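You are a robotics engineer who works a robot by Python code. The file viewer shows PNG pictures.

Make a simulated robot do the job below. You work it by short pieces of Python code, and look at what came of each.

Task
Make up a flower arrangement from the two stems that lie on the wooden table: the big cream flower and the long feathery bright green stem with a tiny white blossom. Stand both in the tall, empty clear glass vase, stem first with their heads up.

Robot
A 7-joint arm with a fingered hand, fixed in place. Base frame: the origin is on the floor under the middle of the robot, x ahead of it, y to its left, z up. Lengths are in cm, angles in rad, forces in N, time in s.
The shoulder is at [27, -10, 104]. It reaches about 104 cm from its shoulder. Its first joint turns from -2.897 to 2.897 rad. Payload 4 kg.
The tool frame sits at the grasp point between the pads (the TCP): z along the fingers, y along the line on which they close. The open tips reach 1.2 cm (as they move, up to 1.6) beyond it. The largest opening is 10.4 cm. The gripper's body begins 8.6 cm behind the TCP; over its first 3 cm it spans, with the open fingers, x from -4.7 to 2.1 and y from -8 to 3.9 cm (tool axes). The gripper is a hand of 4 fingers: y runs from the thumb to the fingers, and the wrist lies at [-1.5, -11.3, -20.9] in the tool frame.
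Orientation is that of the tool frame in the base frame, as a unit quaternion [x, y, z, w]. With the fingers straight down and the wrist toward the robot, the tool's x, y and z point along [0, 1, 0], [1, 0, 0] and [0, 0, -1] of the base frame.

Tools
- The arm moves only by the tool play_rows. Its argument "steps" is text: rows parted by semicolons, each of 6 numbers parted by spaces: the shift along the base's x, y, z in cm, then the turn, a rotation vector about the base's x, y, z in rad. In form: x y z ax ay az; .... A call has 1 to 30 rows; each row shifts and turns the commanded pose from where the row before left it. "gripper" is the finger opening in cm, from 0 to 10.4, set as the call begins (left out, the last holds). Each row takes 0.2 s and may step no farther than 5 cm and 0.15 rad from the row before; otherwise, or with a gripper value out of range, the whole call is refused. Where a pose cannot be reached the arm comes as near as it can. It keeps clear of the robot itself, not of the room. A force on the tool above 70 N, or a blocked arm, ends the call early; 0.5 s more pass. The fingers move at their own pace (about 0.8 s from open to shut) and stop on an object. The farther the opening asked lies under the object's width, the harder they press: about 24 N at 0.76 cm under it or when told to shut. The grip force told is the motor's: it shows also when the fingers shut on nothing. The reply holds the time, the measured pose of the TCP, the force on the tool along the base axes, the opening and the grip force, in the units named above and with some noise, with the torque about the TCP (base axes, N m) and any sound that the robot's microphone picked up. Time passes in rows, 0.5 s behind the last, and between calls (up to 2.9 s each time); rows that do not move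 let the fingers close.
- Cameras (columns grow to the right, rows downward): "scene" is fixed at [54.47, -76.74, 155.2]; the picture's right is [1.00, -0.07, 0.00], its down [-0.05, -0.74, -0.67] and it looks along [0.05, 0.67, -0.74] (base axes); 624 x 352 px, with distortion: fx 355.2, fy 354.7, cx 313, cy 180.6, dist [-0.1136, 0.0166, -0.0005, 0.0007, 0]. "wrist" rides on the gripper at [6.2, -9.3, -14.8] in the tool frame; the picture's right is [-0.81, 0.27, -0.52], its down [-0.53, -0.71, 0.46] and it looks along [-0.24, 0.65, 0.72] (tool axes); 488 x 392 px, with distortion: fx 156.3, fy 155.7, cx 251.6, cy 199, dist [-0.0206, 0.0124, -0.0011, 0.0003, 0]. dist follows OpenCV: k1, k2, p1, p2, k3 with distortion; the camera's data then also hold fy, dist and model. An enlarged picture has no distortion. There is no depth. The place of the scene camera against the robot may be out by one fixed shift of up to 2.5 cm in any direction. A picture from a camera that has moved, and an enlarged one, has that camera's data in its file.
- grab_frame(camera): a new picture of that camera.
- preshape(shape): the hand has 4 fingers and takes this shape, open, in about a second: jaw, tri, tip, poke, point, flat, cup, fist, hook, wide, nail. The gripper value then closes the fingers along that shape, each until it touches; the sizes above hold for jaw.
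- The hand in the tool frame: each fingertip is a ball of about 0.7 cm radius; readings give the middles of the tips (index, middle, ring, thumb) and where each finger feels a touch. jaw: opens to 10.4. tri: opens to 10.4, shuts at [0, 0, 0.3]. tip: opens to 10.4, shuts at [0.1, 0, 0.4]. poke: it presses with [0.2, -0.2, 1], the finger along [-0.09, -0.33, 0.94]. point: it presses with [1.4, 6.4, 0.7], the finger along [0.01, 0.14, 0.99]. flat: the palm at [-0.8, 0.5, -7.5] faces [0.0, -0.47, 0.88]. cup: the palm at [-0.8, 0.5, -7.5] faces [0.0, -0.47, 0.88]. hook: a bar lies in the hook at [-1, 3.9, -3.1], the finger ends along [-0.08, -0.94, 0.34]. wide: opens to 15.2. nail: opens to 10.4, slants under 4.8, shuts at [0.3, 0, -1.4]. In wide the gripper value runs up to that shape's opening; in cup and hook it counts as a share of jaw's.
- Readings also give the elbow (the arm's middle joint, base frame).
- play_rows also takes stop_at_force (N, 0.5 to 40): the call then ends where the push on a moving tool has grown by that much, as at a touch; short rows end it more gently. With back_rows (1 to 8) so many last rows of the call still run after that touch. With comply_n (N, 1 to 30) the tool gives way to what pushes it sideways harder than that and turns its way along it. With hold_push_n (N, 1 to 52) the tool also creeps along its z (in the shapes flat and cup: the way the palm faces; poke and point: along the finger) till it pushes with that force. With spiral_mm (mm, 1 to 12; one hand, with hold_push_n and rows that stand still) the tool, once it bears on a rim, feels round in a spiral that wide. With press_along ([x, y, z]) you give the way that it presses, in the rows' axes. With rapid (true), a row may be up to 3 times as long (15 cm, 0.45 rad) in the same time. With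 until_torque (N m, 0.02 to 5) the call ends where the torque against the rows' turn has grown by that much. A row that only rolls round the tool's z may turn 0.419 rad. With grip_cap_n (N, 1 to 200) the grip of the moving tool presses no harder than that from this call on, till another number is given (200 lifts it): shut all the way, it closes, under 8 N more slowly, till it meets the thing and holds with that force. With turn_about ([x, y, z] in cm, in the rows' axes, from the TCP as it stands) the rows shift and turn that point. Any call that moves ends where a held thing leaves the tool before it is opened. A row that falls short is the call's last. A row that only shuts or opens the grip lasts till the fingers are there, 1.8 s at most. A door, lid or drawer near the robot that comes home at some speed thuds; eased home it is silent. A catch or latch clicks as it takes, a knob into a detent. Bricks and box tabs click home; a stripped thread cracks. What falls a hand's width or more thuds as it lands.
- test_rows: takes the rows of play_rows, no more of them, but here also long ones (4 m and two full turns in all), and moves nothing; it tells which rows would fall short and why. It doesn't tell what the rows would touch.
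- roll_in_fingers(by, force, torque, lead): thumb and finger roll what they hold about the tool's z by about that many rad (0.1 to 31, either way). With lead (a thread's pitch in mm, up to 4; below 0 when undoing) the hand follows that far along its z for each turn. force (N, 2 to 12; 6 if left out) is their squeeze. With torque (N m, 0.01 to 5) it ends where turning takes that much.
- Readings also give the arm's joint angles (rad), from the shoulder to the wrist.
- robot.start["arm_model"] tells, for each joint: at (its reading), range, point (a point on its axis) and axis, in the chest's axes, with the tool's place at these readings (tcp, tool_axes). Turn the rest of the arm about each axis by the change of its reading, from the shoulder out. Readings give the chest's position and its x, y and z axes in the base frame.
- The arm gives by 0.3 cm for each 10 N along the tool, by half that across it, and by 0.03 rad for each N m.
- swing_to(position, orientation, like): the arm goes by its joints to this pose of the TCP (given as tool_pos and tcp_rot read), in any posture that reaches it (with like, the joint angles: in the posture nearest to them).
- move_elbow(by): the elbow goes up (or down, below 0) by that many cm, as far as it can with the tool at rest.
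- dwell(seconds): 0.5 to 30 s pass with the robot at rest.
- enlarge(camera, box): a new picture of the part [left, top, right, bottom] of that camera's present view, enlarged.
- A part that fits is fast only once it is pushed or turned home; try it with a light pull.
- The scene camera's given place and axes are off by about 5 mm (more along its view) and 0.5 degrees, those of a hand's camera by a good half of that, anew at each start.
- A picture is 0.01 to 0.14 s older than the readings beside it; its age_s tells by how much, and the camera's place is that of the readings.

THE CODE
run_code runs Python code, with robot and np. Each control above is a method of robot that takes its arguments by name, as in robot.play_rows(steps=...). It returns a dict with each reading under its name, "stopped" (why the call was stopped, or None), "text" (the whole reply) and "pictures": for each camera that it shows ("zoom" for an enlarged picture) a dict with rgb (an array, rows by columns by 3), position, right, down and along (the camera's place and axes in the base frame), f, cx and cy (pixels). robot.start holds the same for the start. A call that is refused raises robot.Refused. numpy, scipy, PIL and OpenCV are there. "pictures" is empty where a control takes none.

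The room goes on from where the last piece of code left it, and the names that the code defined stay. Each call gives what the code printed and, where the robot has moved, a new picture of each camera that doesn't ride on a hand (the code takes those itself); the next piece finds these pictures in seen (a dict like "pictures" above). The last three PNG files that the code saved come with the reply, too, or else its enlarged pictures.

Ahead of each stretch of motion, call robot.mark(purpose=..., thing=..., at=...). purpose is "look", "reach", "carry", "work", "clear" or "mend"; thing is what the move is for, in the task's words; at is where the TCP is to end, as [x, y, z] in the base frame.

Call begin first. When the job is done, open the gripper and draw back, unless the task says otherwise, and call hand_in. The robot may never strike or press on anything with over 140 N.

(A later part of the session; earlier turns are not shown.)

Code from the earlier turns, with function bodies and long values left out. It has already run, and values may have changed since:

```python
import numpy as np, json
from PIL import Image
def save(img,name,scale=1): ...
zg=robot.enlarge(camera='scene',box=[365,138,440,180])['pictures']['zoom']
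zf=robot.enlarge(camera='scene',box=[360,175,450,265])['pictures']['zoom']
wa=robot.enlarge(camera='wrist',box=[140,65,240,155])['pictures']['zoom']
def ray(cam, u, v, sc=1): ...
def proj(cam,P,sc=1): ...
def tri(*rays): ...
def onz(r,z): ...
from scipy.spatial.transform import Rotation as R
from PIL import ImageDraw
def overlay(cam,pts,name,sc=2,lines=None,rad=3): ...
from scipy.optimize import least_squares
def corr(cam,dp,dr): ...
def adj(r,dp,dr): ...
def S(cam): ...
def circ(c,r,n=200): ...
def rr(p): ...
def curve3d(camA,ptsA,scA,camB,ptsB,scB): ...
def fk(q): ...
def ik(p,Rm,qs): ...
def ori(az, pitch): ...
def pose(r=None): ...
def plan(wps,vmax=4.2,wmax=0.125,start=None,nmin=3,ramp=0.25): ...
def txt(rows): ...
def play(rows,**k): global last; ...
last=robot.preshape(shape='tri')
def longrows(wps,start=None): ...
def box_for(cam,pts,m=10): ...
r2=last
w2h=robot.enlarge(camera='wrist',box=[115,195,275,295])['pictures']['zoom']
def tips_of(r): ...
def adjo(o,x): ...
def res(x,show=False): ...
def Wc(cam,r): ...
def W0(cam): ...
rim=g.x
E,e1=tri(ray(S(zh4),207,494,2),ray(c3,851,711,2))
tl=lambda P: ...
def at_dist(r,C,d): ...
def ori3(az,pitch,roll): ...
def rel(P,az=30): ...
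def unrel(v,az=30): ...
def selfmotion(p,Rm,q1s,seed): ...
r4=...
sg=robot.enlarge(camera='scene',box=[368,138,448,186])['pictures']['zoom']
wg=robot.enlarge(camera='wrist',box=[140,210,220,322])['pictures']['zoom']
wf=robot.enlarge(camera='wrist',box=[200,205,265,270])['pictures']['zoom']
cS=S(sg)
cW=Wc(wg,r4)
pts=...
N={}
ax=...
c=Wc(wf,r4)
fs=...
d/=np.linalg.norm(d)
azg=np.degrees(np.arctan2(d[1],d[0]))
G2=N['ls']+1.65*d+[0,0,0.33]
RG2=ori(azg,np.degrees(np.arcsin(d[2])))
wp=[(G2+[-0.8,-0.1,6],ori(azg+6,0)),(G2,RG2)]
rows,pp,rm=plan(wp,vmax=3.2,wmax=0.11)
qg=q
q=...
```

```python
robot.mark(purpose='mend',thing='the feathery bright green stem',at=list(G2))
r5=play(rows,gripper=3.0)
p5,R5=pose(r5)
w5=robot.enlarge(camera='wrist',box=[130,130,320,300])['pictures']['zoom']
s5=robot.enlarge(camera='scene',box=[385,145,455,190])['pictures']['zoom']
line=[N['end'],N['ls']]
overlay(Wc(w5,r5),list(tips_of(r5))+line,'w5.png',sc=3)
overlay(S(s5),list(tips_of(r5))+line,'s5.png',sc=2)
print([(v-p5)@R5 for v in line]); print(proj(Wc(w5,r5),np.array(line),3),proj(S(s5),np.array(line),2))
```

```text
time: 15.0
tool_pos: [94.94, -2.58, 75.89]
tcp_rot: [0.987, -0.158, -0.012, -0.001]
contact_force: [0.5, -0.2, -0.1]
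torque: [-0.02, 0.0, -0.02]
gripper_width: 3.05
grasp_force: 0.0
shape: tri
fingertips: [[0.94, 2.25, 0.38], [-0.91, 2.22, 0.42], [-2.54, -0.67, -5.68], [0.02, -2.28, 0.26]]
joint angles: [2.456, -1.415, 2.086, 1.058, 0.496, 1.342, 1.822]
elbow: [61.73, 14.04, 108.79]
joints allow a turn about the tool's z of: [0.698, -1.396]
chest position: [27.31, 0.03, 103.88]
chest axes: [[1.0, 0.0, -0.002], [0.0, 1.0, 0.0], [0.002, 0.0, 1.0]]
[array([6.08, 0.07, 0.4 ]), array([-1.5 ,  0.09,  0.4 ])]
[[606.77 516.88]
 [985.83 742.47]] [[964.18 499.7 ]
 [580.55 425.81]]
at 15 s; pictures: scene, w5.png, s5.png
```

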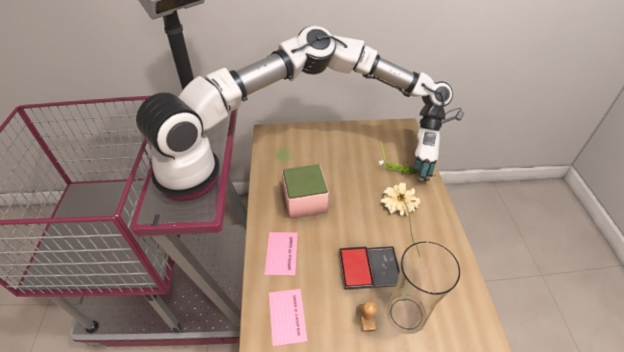

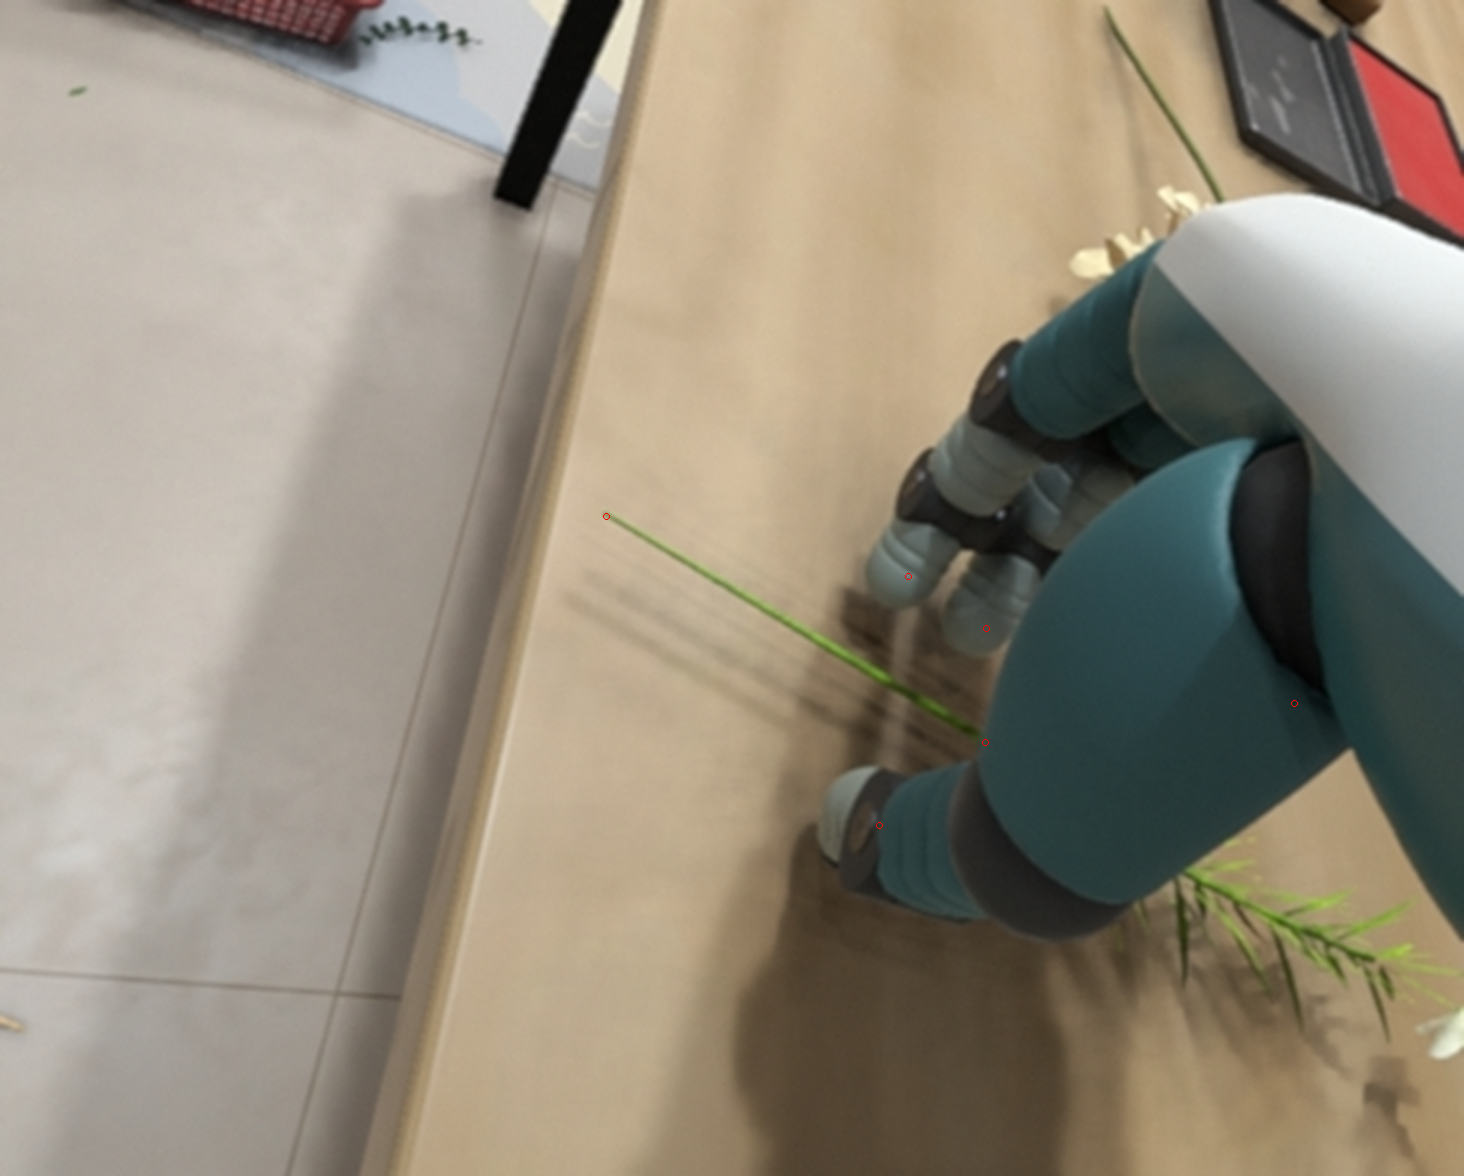

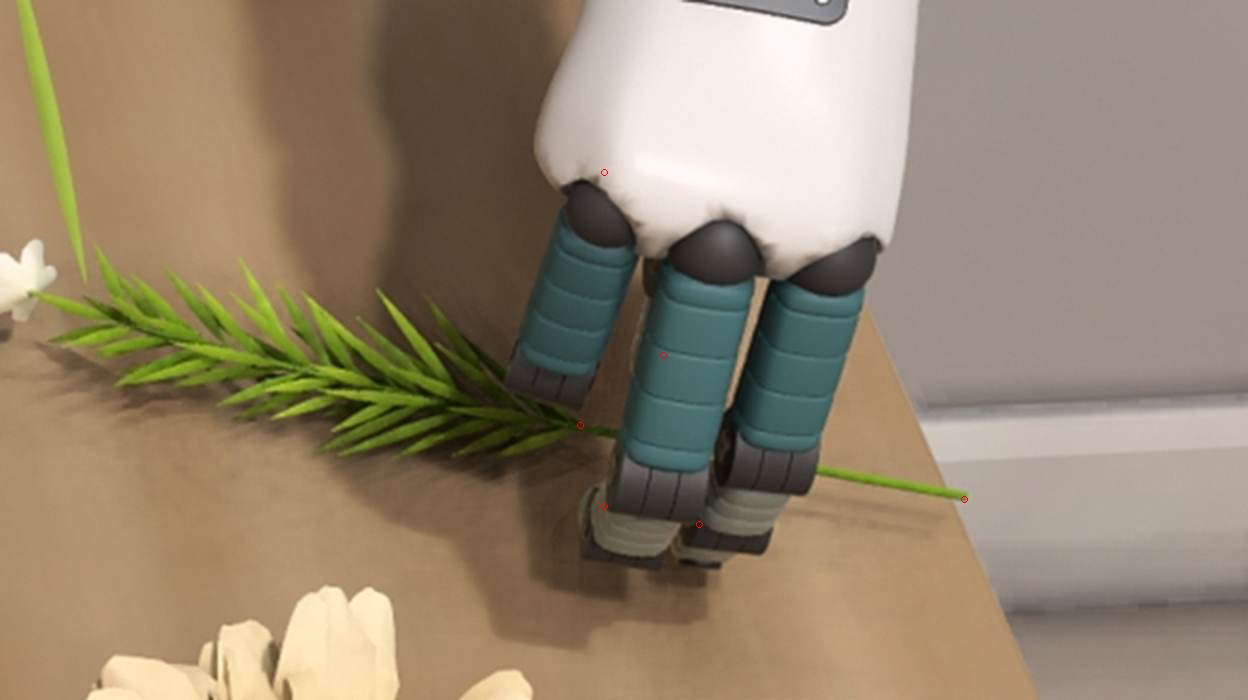

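```python
r6=play(np.zeros((1,6)),gripper=0,grip_cap_n=10)
p6,R6=pose(r6)
w6=robot.enlarge(camera='wrist',box=[130,130,320,300])['pictures']['zoom']
s6=robot.enlarge(camera='scene',box=[368,138,455,190])['pictures']['zoom']
line=[N['end'],N['ls'],N['lt'],N['lb']]
overlay(Wc(w6,r6),line,'w6.png',sc=3)
overlay(S(s6),line,'s6.png',sc=2)
```

```text
time: 16.7
tool_pos: [94.98, -2.54, 75.84]
tcp_rot: [0.987, -0.158, -0.012, -0.001]
contact_force: [0.4, -0.1, -0.3]
mean force: [0.06, 0.42, 0.05]
torque: [-0.01, -0.01, 0.01]
gripper_width: 0.0
grasp_force: 10.3
shape: tri
fingertips: [[0.75, 0.23, 0.32], [-0.88, -0.02, 0.28], [-2.44, -0.64, -5.77], [0.12, -0.59, 0.25]]
joint angles: [2.456, -1.415, 2.086, 1.056, 0.496, 1.342, 1.82]
elbow: [61.73, 14.04, 108.79]
joints allow a turn about the tool's z of: [0.698, -1.396]
chest position: [27.31, 0.03, 103.88]
chest axes: [[1.0, 0.0, -0.002], [0.0, 1.0, 0.0], [0.002, 0.0, 1.0]]
at 17 s; pictures: scene, w6.png, s6.png
```

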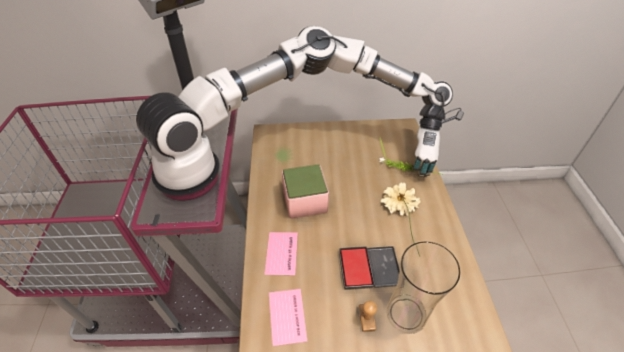

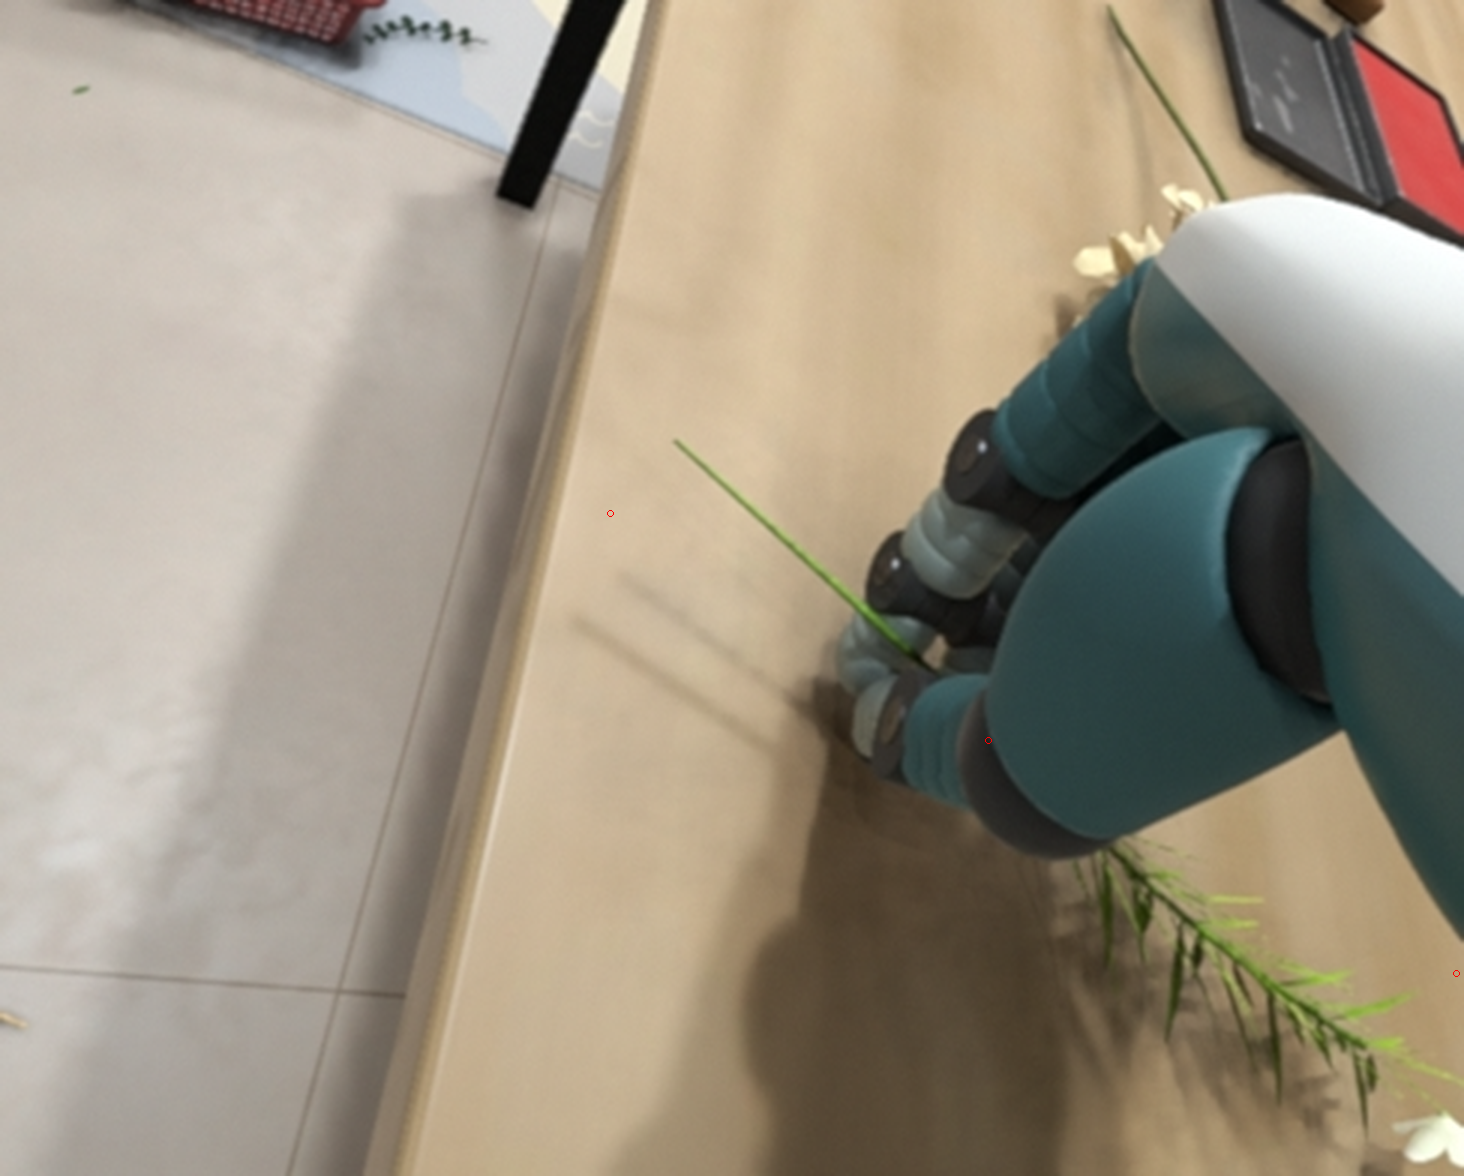

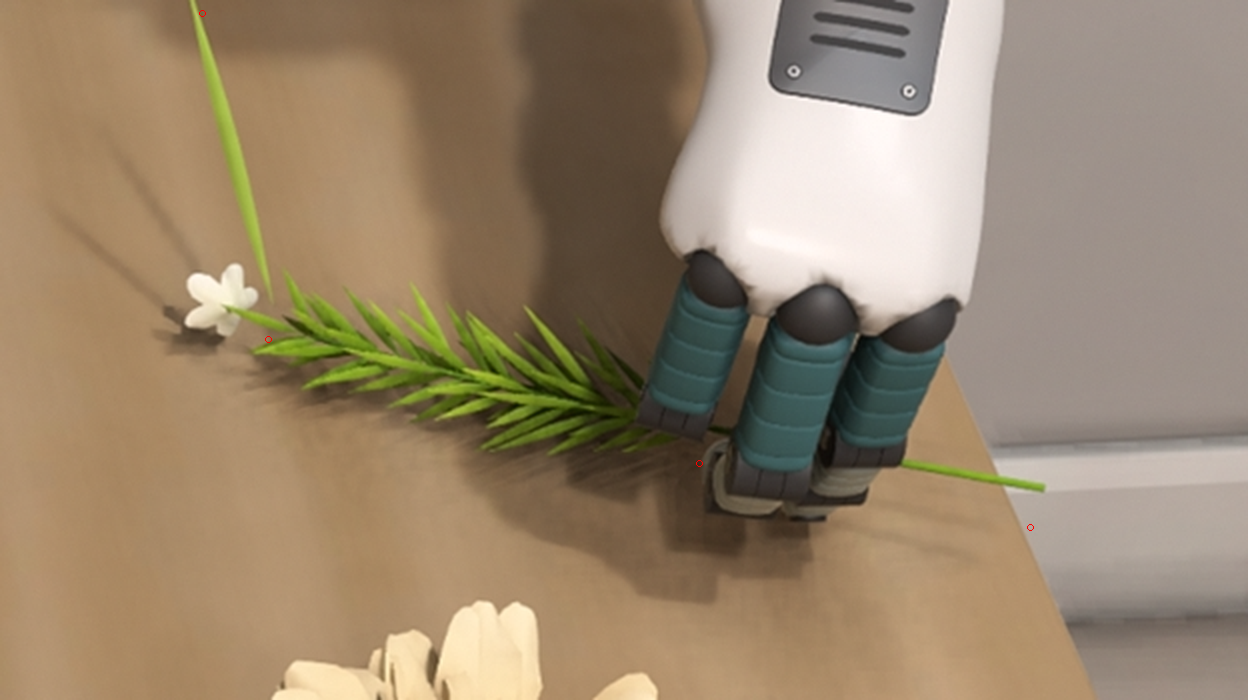

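```python
E6,e=tri(ray(S(s6),1044,488,2),ray(Wc(w6,r6),675,441,3)); print(E6,(E6-p6)@R6,e)
c6=curve3d(S(s6),[(1000,480),(950,472),(905,465)],2,Wc(w6,r6),[(675,441),(800,552),(930,668)],3); print(c6,(c6-p6)@R6)
c7=curve3d(S(s6),[(560,400),(480,378),(400,358),(320,335)],2,Wc(w6,r6),[(1110,850),(1170,900),(1250,970),(1330,1025),(1385,1055),(1440,1100)],3); print(c7,(c7-p6)@R6)
w6z=robot.enlarge(camera='wrist',box=[225,195,285,255])['pictures']['zoom']
overlay(Wc(w6z,r6),tips_of(r6),'w6z.png',sc=2)
```

```text
[100.37  -5.01  77.16] [ 5.86  0.67 -1.46] [array([ 0.03, -0.02,  0.  ]), array([-0.03,  0.02, -0.  ])]
[[99.47 -4.59 77.06]
 [98.48 -4.15 76.93]
 [97.57 -3.76 76.81]] [[ 4.87  0.55 -1.34]
 [ 3.8   0.44 -1.18]
 [ 2.82  0.35 -1.04]]
[[90.59 -0.28 75.88]
 [88.89  0.6  75.84]
 [87.16  1.4  75.82]
 [85.36  2.14 75.99]] [[ -4.88  -0.78   0.08]
 [ -6.76  -1.08   0.16]
 [ -8.66  -1.31   0.22]
 [-10.6   -1.44   0.1 ]]
at 17 s; pictures: w6z.png
```

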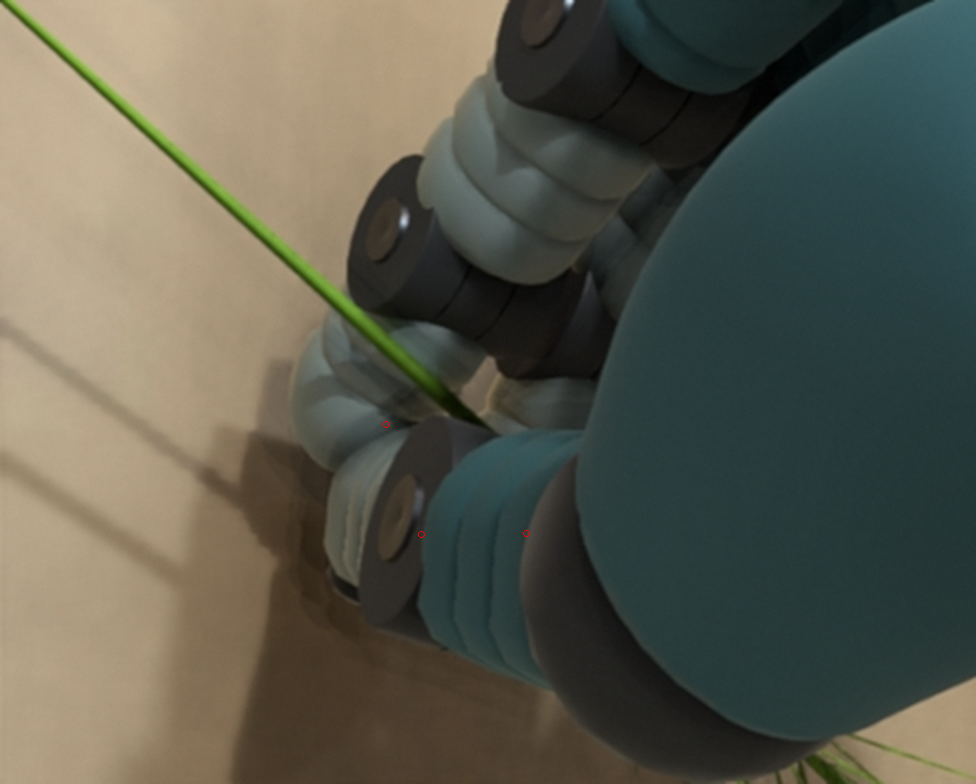

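```python
robot.mark(purpose='mend',thing='the feathery bright green stem',at=list(p6))
r7=play(np.zeros((1,6)),gripper=6.5)
p7,R7=pose(r7)
w7=robot.enlarge(camera='wrist',box=[170,170,370,330])['pictures']['zoom']
s7=robot.enlarge(camera='scene',box=[368,134,455,186])['pictures']['zoom']
line=[N['end'],N['ls'],N['lt'],N['lb']]
overlay(Wc(w7,r7),line,'w7.png',sc=3)
overlay(S(s7),line,'s7.png',sc=2)
```

```text
time: 18.0
tool_pos: [94.97, -2.54, 75.84]
tcp_rot: [0.987, -0.158, -0.012, -0.001]
contact_force: [0.1, -0.1, -0.6]
mean force: [-0.02, -0.2, 0.3]
torque: [0.02, -0.04, 0.02]
gripper_width: 6.4
grasp_force: 0.1
shape: tri
fingertips: [[0.95, 4.03, 0.4], [-0.81, 4.0, 0.43], [-2.5, -0.69, -5.46], [0.0, -4.12, 0.25]]
joint angles: [2.456, -1.415, 2.086, 1.056, 0.496, 1.342, 1.82]
elbow: [61.73, 14.04, 108.79]
joints allow a turn about the tool's z of: [0.698, -1.396]
chest position: [27.31, 0.03, 103.88]
chest axes: [[1.0, 0.0, -0.002], [0.0, 1.0, 0.0], [0.002, 0.0, 1.0]]
at 18 s; pictures: scene, w7.png, s7.png
```

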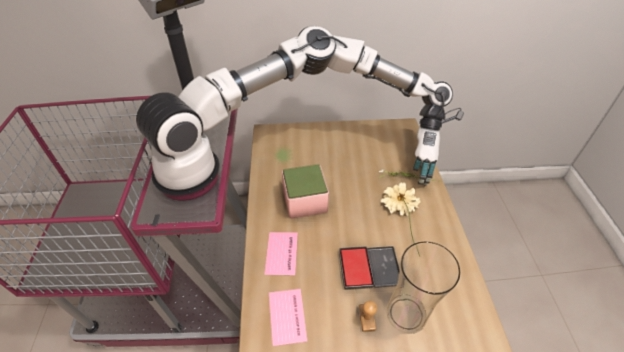

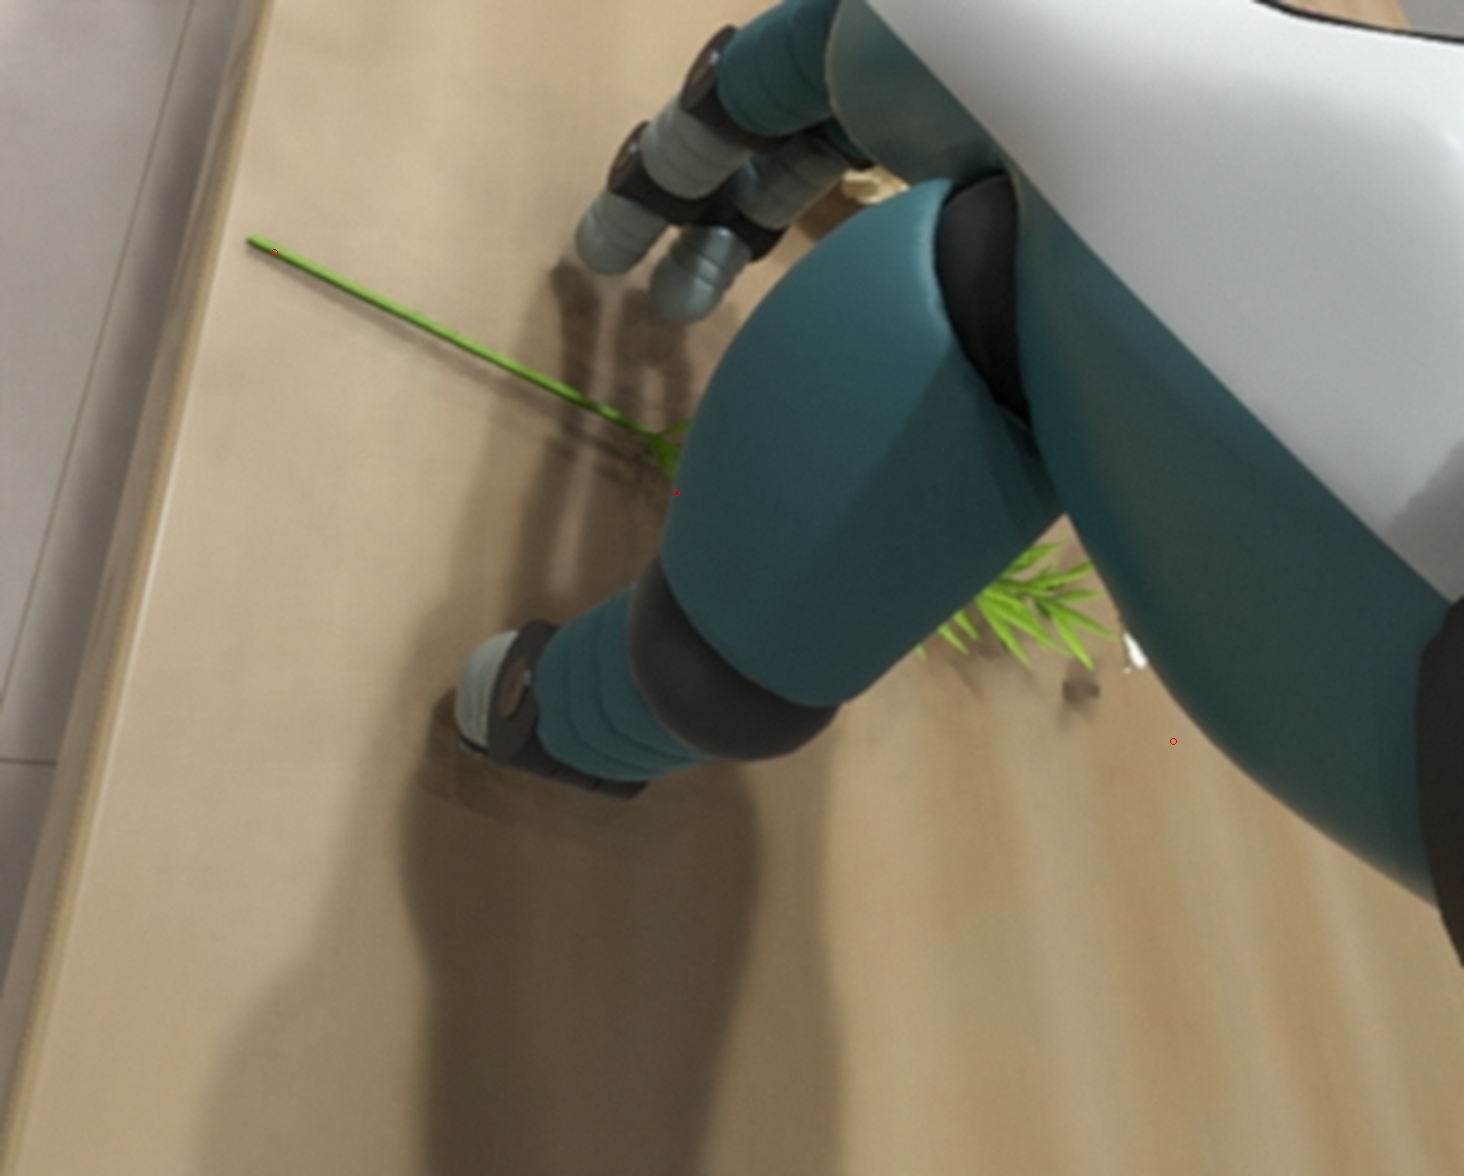

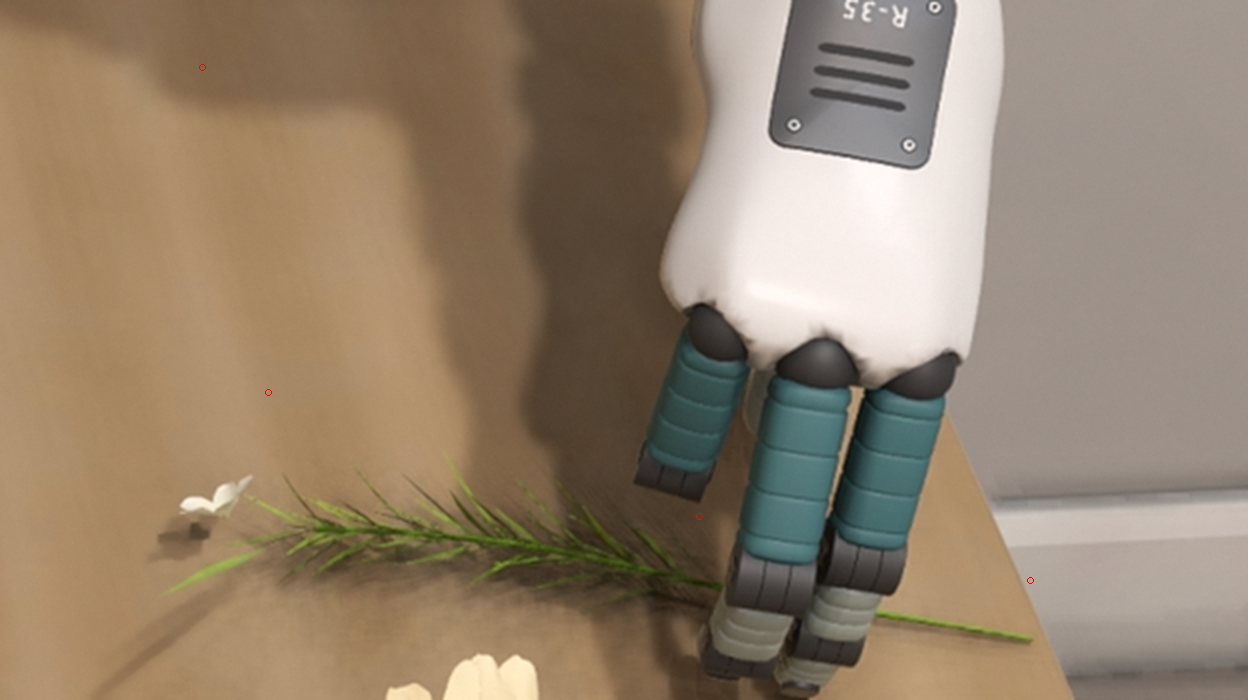

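```python
w8=robot.enlarge(camera='wrist',box=[190,170,360,300])['pictures']['zoom']
s8=robot.enlarge(camera='scene',box=[362,155,448,205])['pictures']['zoom']
save(w8['rgb'],'w8.png',3); save(s8['rgb'],'s8.png',2)
w8f=robot.grab_frame(camera='wrist')['pictures']['wrist']; save(w8f['rgb'],'w8f.png',2)
```

```text
at 18 s; pictures: w8.png, s8.png, w8f.png
```

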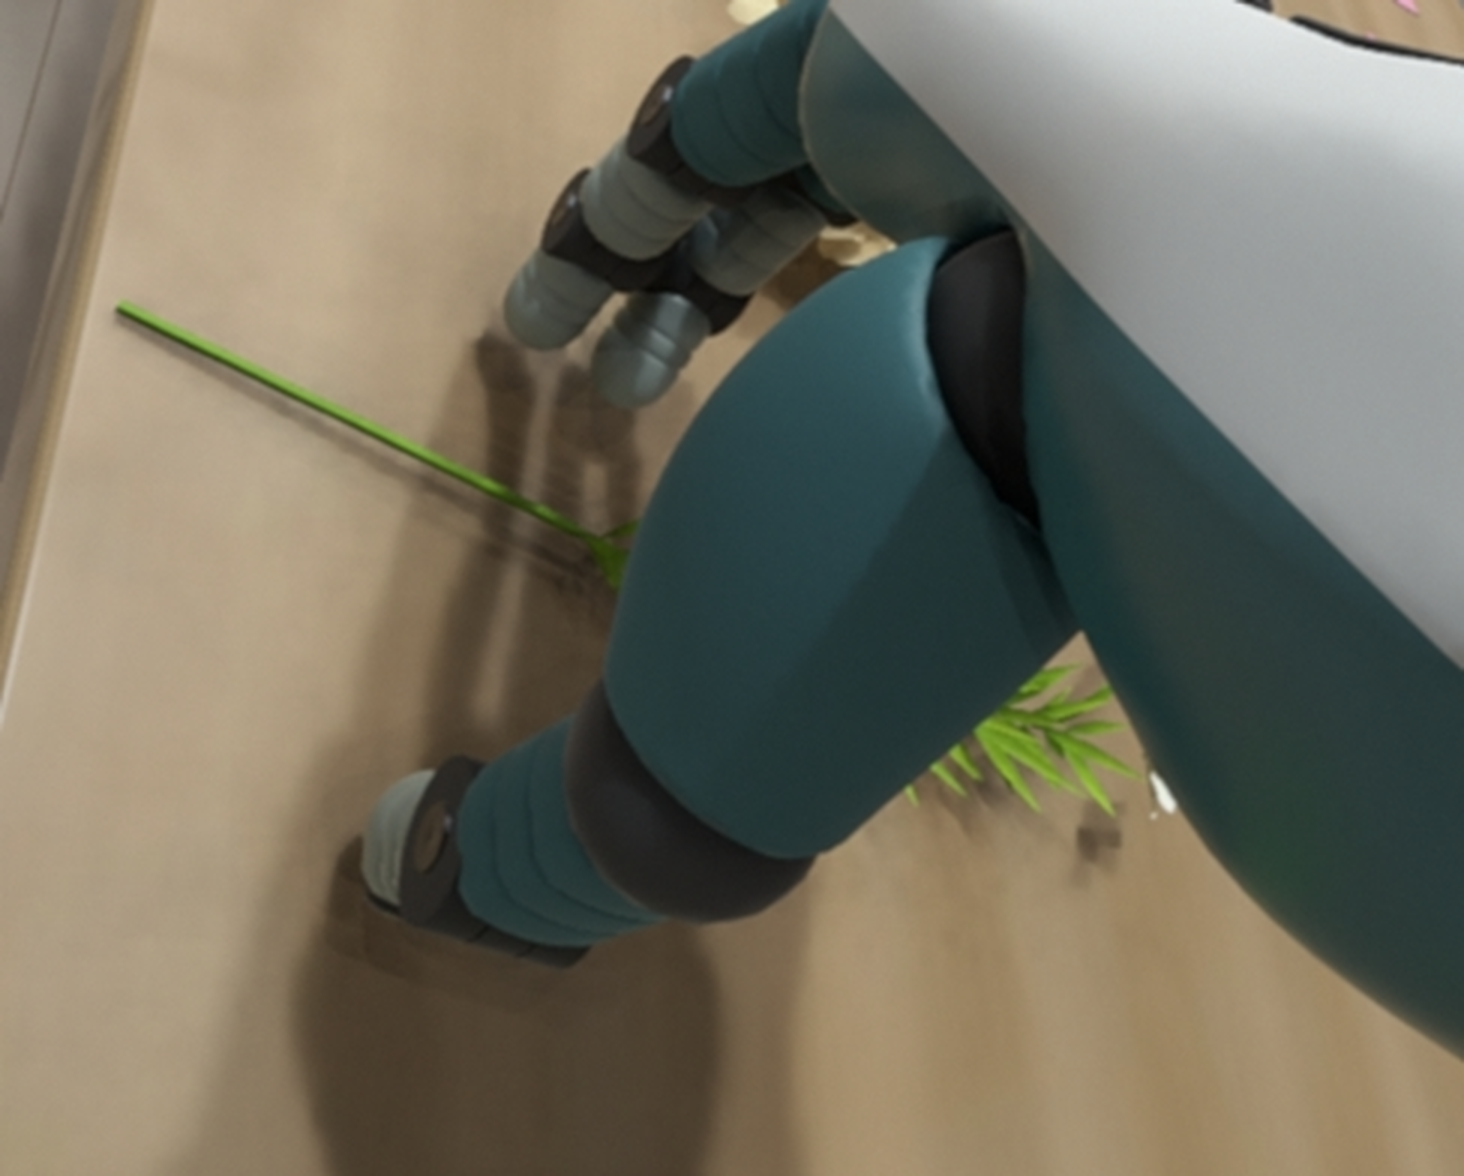

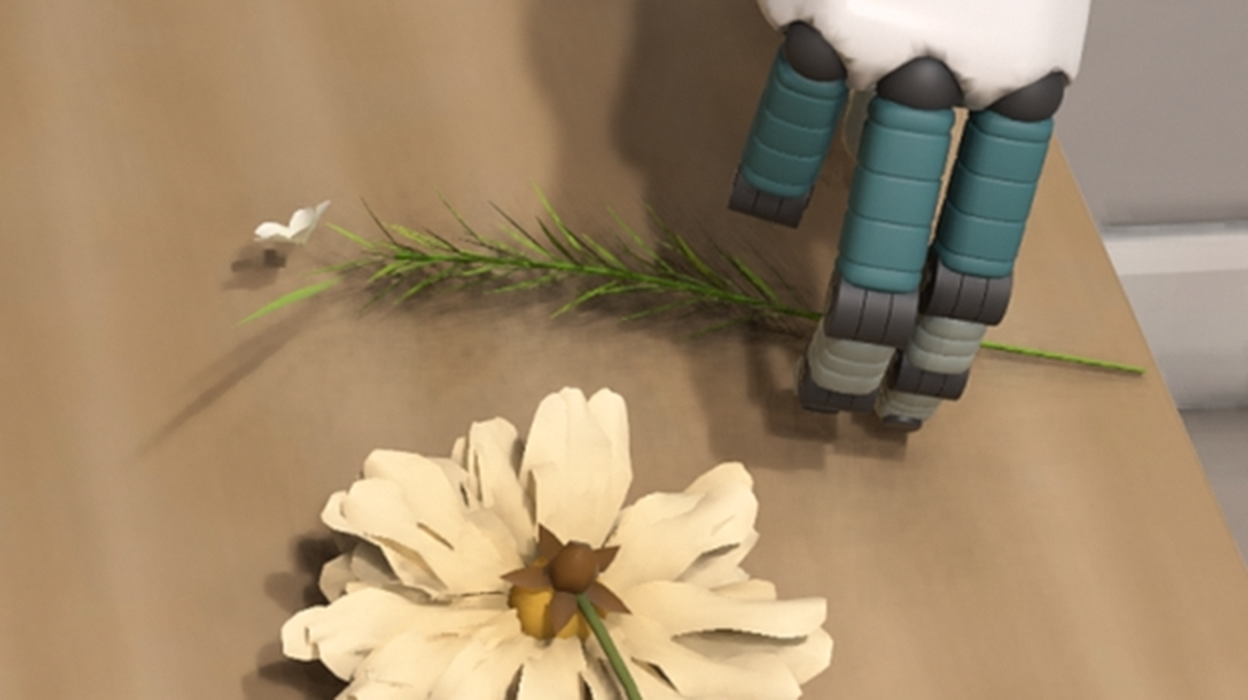

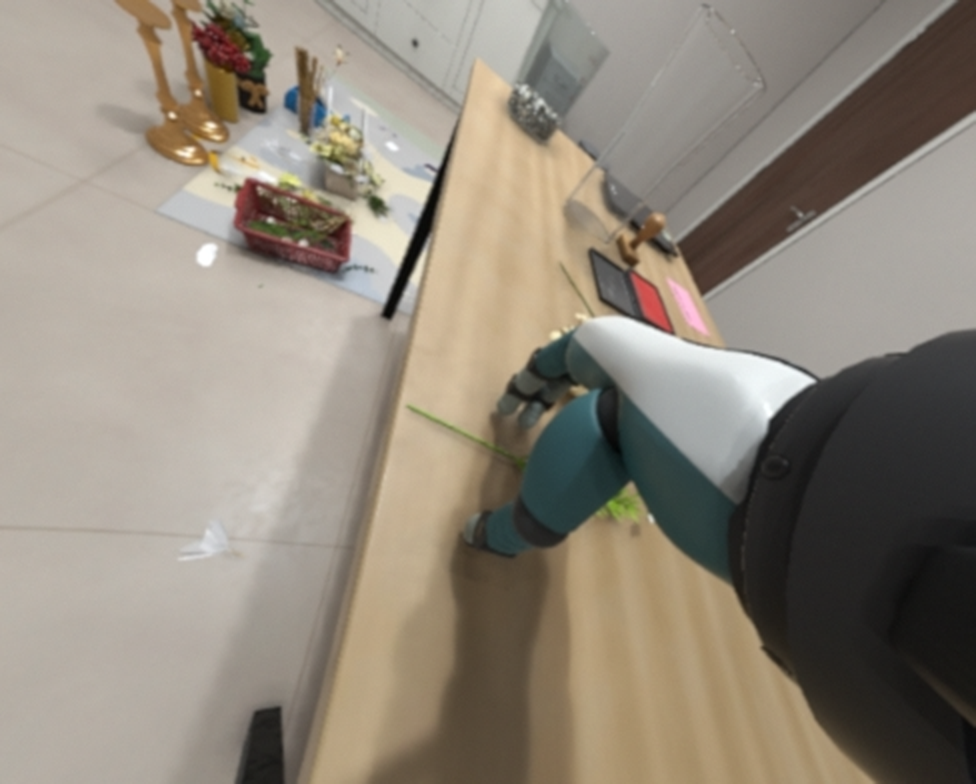

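```python
cS8=S(s8); cW8=Wc(w8,r7)
model={'end':N['end'],'ls':N['ls'],'lt':N['lt'],'lb':N['lb'],'toptip':ax[-1]}
ob=[('end',ray(cS8,1143,372,2)),('end',ray(cW8,118,308,3)),('ls',ray(cW8,590,537,3)),('lt',ray(cS8,238,324,2)),('toptip',ray(cS8,328,224,2)),('ls',ray(cS8,812,315,2))]
C0=N['ls']
def T(x,P): return R.from_rotvec(x[3:]).apply(np.array(P)-C0)+C0+x[:3]
def rf(x):
    o=[]
    for k,(oo,d_) in ob: o+=list((np.eye(3)-np.outer(d_,d_))@(T(x,model[k])-oo))
    return np.array(o)
ff=least_squares(rf,np.r_[0,-1,-0.5,d*1.2]); x8=ff.x; print(x8,np.abs(ff.fun).max(),np.degrees(np.linalg.norm(x8[3:])))
for k,v in N.items(): print(k,T(x8,v))
ax8=T(x8,ax); print(ax8)
print(tri(ob[0][1],ob[1][1]))
print(curve3d(cS8,[(450,257),(420,255),(400,254)],2,cW8,[(900,680),(985,714),(1045,722),(1100,745)],3))
overlay(cS8,list(ax8)+[T(x8,v) for v in N.values()],'o1.png')
overlay(cW8,list(ax8)+[T(x8,v) for v in N.values()],'o2.png',sc=3)
```

```text
[ 0.14 -1.3  -0.68  1.39 -0.33 -0.05] 0.2576703097802819 81.72237944846442
end [100.91  -5.38  74.  ]
ls [93.62 -3.49 74.85]
lt [79.16 -8.04 80.09]
lb [83.4  -2.24 76.15]
la [89.05 -3.87 76.61]
lbb [90.39 -3.2  77.41]
lc [91.99 -4.03 75.84]
ld [86.45 -2.95 77.32]
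le [83.52 -2.52 77.  ]
lf [87.96 -2.73 77.08]
lg [85.02 -2.43 77.02]
[[98.5  -4.73 74.27]
 [96.12 -4.13 74.56]
 [93.58 -3.47 74.86]
 [91.45 -2.8  75.21]
 [89.59 -2.3  75.46]
 [87.86 -2.01 75.72]
 [86.09 -1.81 75.85]
 [84.52 -1.67 76.05]
 [82.63 -1.55 76.17]]
(array([100.83,  -5.32,  74.12]), [array([ 0.02, -0.01,  0.  ]), array([-0.02,  0.01, -0.  ])])
[[85.74 -1.89 75.27]
 [85.04 -1.9  75.39]
 [84.58 -1.9  75.45]]
at 18 s; pictures: o1.png, o2.png
```

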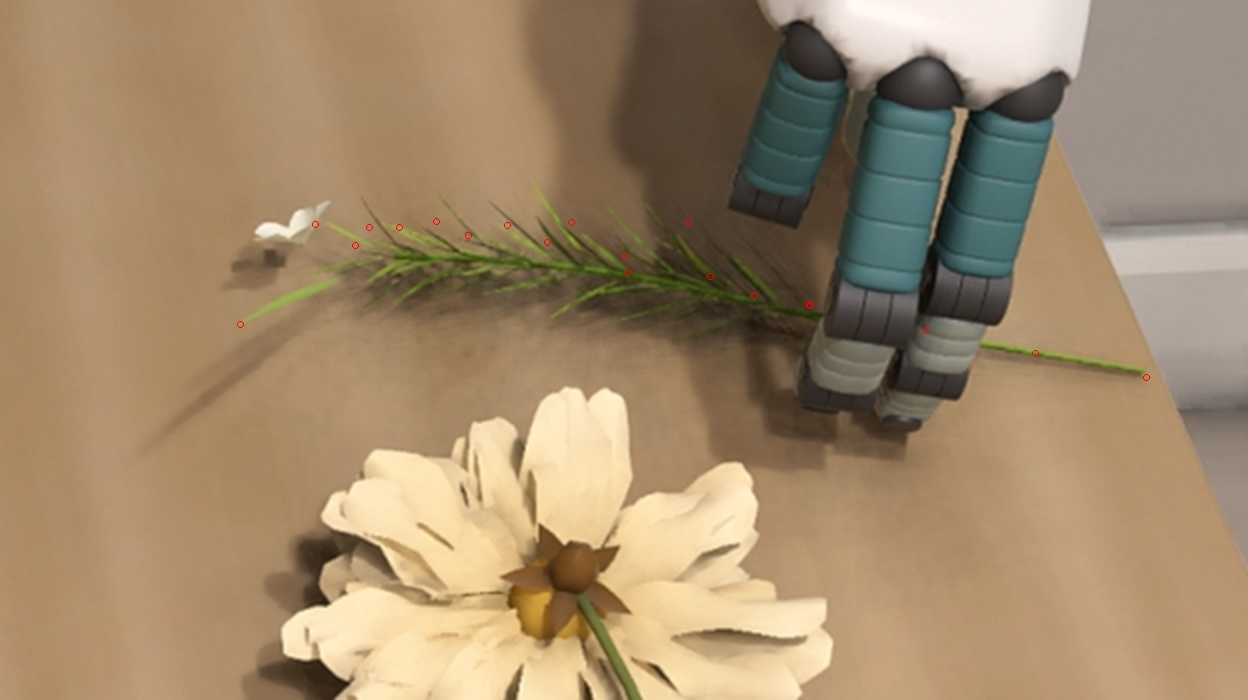

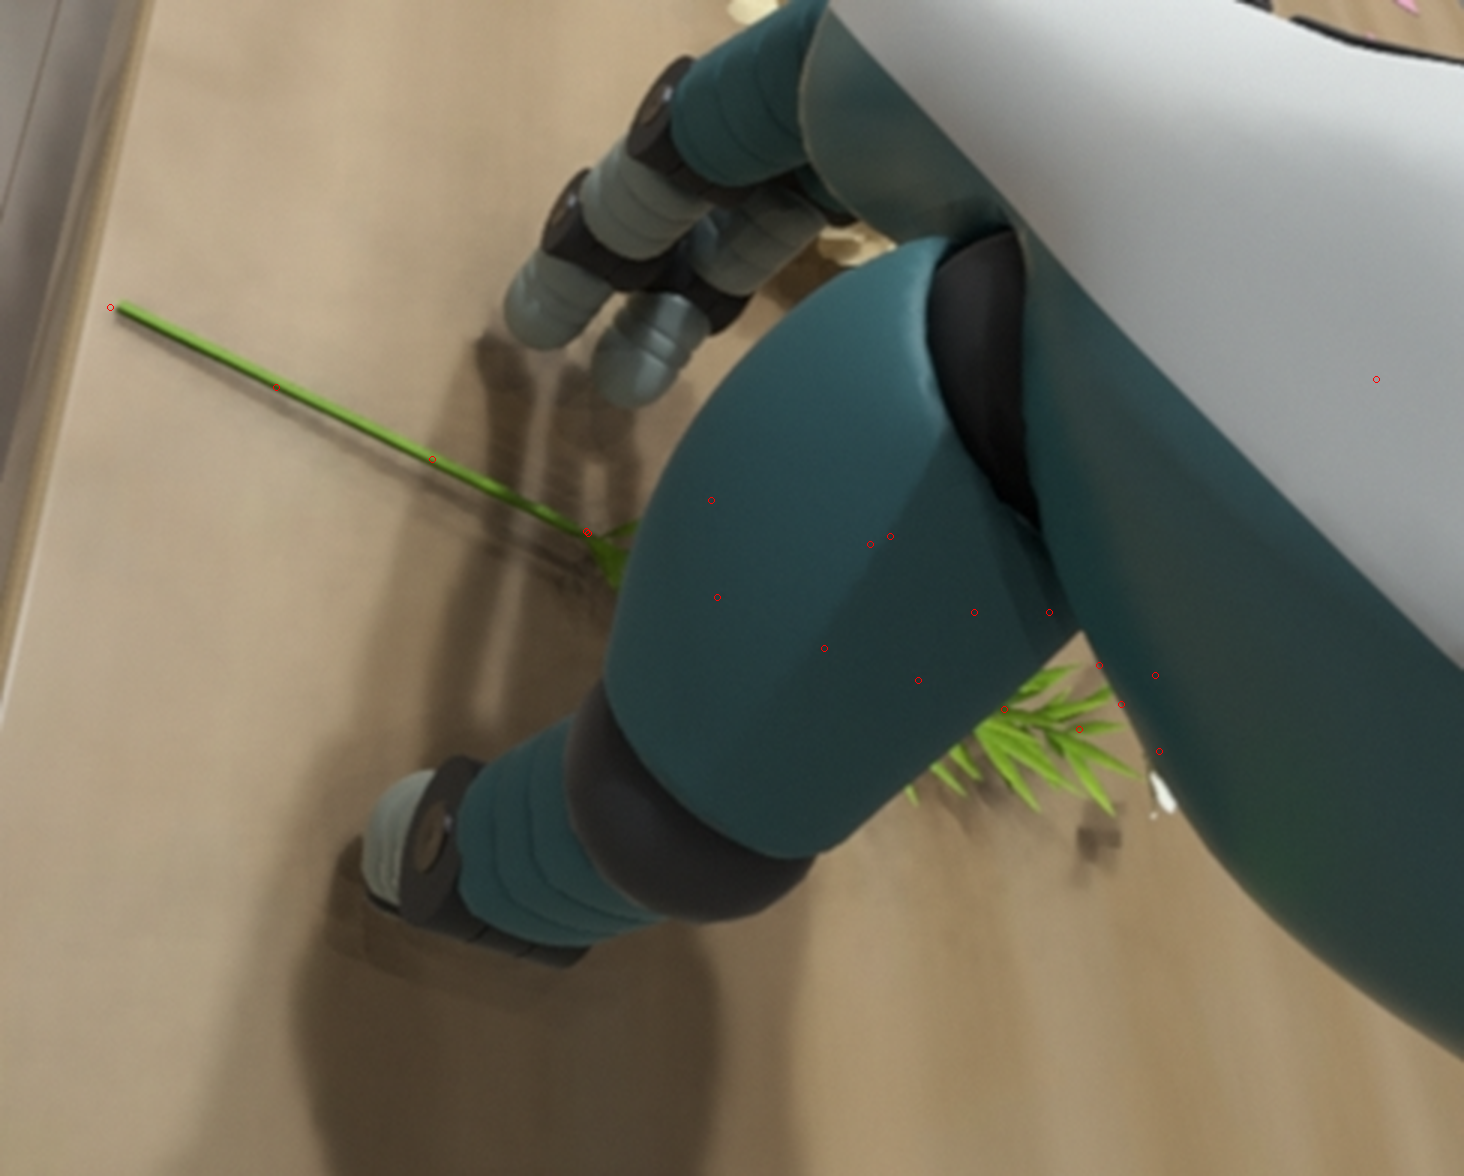

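```python
def kabsch(A,B):
    a,b=A.mean(0),B.mean(0);Rr,_=R.align_vectors(B-b,A-a);return Rr,b-Rr.apply(a)
model['a1']=ax[6]*0.75+ax[7]*0.25
ob=[o for o in ob if o[0]!='toptip']+[('lb',ray(cS8,352,275,2))]
def rf(x):
    o=[]
    for k,(oo,d_) in ob: o+=list((np.eye(3)-np.outer(d_,d_))@(T(x,model[k])-oo)*(0.3 if k=='lb' else 1))
    o+=list((T(x,model['a1'])-[85.74,-1.89,75.27])*[0.1,1,1])
    return np.array(o)
ff=least_squares(rf,x8); x8=ff.x; ax8=T(x8,ax); print(np.abs(ff.fun).max()); print(ax8)
for k,v in N.items(): print(k,T(x8,v))
# pose1 -> pose2
A=np.array([[80.61,1.67,74.3],[88.32,3.36,74.68],[99.65,13.93,73.85],[97.9,6.26,74.98]]);B=np.array([N['end'],N['ls'],N['lt'],N['lb']])
R12,t12=kabsch(A,B);print(R12.apply(A)+t12-B)
to3={1:lambda P:T(x8,R12.apply(P)+t12),2:lambda P:T(x8,P),3:lambda P:np.array(P)}
views=[(S(zg),1),(Wc(w2h,r2),1),(W0(wa),1),(cS,2),(cW,2),(cS8,3)]
import matplotlib; matplotlib.use('Agg'); import matplotlib.pyplot as plt
stations=[(3,4),(4,5),(5,6),(6,7)]
fig,axs=plt.subplots(1,4,figsize=(16,4.5))
for (i,j),A_ in zip(stations,axs):
    c=(ax8[i]+ax8[j])/2; u=ax8[2]-ax8[7]; u/=np.linalg.norm(u); e2=np.array([0,0,1.])-u[2]*u; e2/=np.linalg.norm(e2); e1=np.cross(e2,u)
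    for cam,pz in views:
        im=cam['rgb'].astype(int); m=(im[...,1]-im[...,0]>2)&(im[...,1]-im[...,2]>35)
        vv,uu=np.nonzero(m)
        D=((uu-cam['cx'])/cam['f'])[:,None]*cam['right']+((vv-cam['cy'])/cam['f'])[:,None]*cam['down']+cam['along']
        o=to3[pz](cam['position']); D=to3[pz](cam['position']+D)-o; D/=np.linalg.norm(D,axis=1)[:,None]
        n=np.cross(u,D); n/=np.linalg.norm(n,axis=1)[:,None]; dist=n@(o-c)
        b=D@u; w0_=o-c; tt=((w0_@u)*b-D@w0_)/(1-b*b); st=(o+D*tt[:,None]-c)@u
        sel=(np.abs(st)<1.2)&(np.abs(dist)<3)
        if sel.sum()<5: continue
        nn=n[sel].mean(0); n2=np.array([nn@e1,nn@e2]); t2_=np.array([-n2[1],n2[0]])
        for dd in (dist[sel].min(),dist[sel].max()):
            L=np.array([n2*dd-4*t2_,n2*dd+4*t2_]); A_.plot(L[:,0],L[:,1]+c[2])
    A_.axhline(74,color='k'); A_.plot(0,c[2],'k+'); A_.set_xlim(-3,3);A_.set_ylim(73,79);A_.set_aspect('equal');A_.set_title(str(np.round(c,1)));A_.grid()
plt.tight_layout();plt.savefig('cs.png',dpi=80); print(e1)
```

```text
0.1369823492318534
[[98.46 -4.7  74.28]
 [96.06 -4.14 74.45]
 [93.49 -3.51 74.63]
 [91.34 -2.88 74.86]
 [89.46 -2.4  75.02]
 [87.72 -2.14 75.21]
 [85.94 -1.97 75.28]
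 [84.37 -1.85 75.44]
 [82.48 -1.78 75.5 ]]
end [100.89  -5.3   74.13]
ls [93.53 -3.54 74.63]
lt [79.07 -7.92 80.  ]
lb [83.25 -2.44 75.57]
la [88.94 -3.86 76.31]
lbb [90.23 -3.07 77.08]
lc [91.9  -4.02 75.63]
ld [86.29 -2.94 76.87]
le [83.37 -2.63 76.44]
lf [87.8  -2.7  76.65]
lg [84.86 -2.49 76.49]
[[ 0.06  0.02 -0.1 ]
 [-0.26  0.02  0.23]
 [ 0.09 -0.1  -0.18]
 [ 0.11  0.06  0.04]]
Traceback (most recent call last):
  File "code29", line 17, in <module>
    import matplotlib; matplotlib.use('Agg'); import matplotlib.pyplot as plt
    ^^^^^^^^^^^^^^^^^
ModuleNotFoundError: No module named 'matplotlib'
at 18 s; pictures: none, as the robot has not moved
```

```python
stations=[(3,4),(4,5),(5,6),(6,7)]
canvas=Image.new('RGB',(1440,360),'white')
cols=['red','orange','purple','blue','cyan','green']
for kk,(i,j) in enumerate(stations):
    im_=Image.new('RGB',(360,360),'white');dr=ImageDraw.Draw(im_)
    px=lambda a,z_:(180+60*a,360-60*(z_-73))
    c=(ax8[i]+ax8[j])/2; u=ax8[2]-ax8[7]; u/=np.linalg.norm(u); e2=np.array([0,0,1.])-u[2]*u; e2/=np.linalg.norm(e2); e1=np.cross(e2,u)
    for a in range(-3,4): dr.line([px(a,73),px(a,79)],fill=(230,230,230)); dr.line([px(-3,76+a),px(3,76+a)],fill=(230,230,230))
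    for (cam,pz),col in zip(views,cols):
        im=cam['rgb'].astype(int); m=(im[...,1]-im[...,0]>-4)&(im[...,1]-im[...,2]>35)
        vv,uu=np.nonzero(m)
        D=((uu-cam['cx'])/cam['f'])[:,None]*cam['right']+((vv-cam['cy'])/cam['f'])[:,None]*cam['down']+cam['along']
        o=to3[pz](cam['position']); D=to3[pz](cam['position']+D)-o; D/=np.linalg.norm(D,axis=1)[:,None]
        n=np.cross(u,D); n/=np.linalg.norm(n,axis=1)[:,None]; dist=n@(o-c)
        b=D@u; w0_=o-c; tt=((w0_@u)*b-D@w0_)/(1-b*b); st=(o+D*tt[:,None]-c)@u
        sel=(np.abs(st)<1.2)&(np.abs(dist)<3)
        if sel.sum()<5: continue
        nn=n[sel].mean(0); n2=np.array([nn@e1,nn@e2]); t2_=np.array([-n2[1],n2[0]])
        for dd in (dist[sel].min(),dist[sel].max()):
            L=np.array([n2*dd-4*t2_,n2*dd+4*t2_]); dr.line([px(l[0],l[1]+c[2]) for l in L],fill=col)
    dr.line([px(-3,74),px(3,74)],fill='black'); x_,y_=px(0,c[2]); dr.ellipse([x_-4,y_-4,x_+4,y_+4],fill='black'); dr.text((5,5),str(np.round(c,1)),fill='black'); dr.rectangle([0,0,359,359],outline='black')
    canvas.paste(im_,(360*kk,0))
canvas.save('cs.png'); print(e1)
```

```text
[0.18 0.98 0.  ]
at 18 s; pictures: cs.png
```

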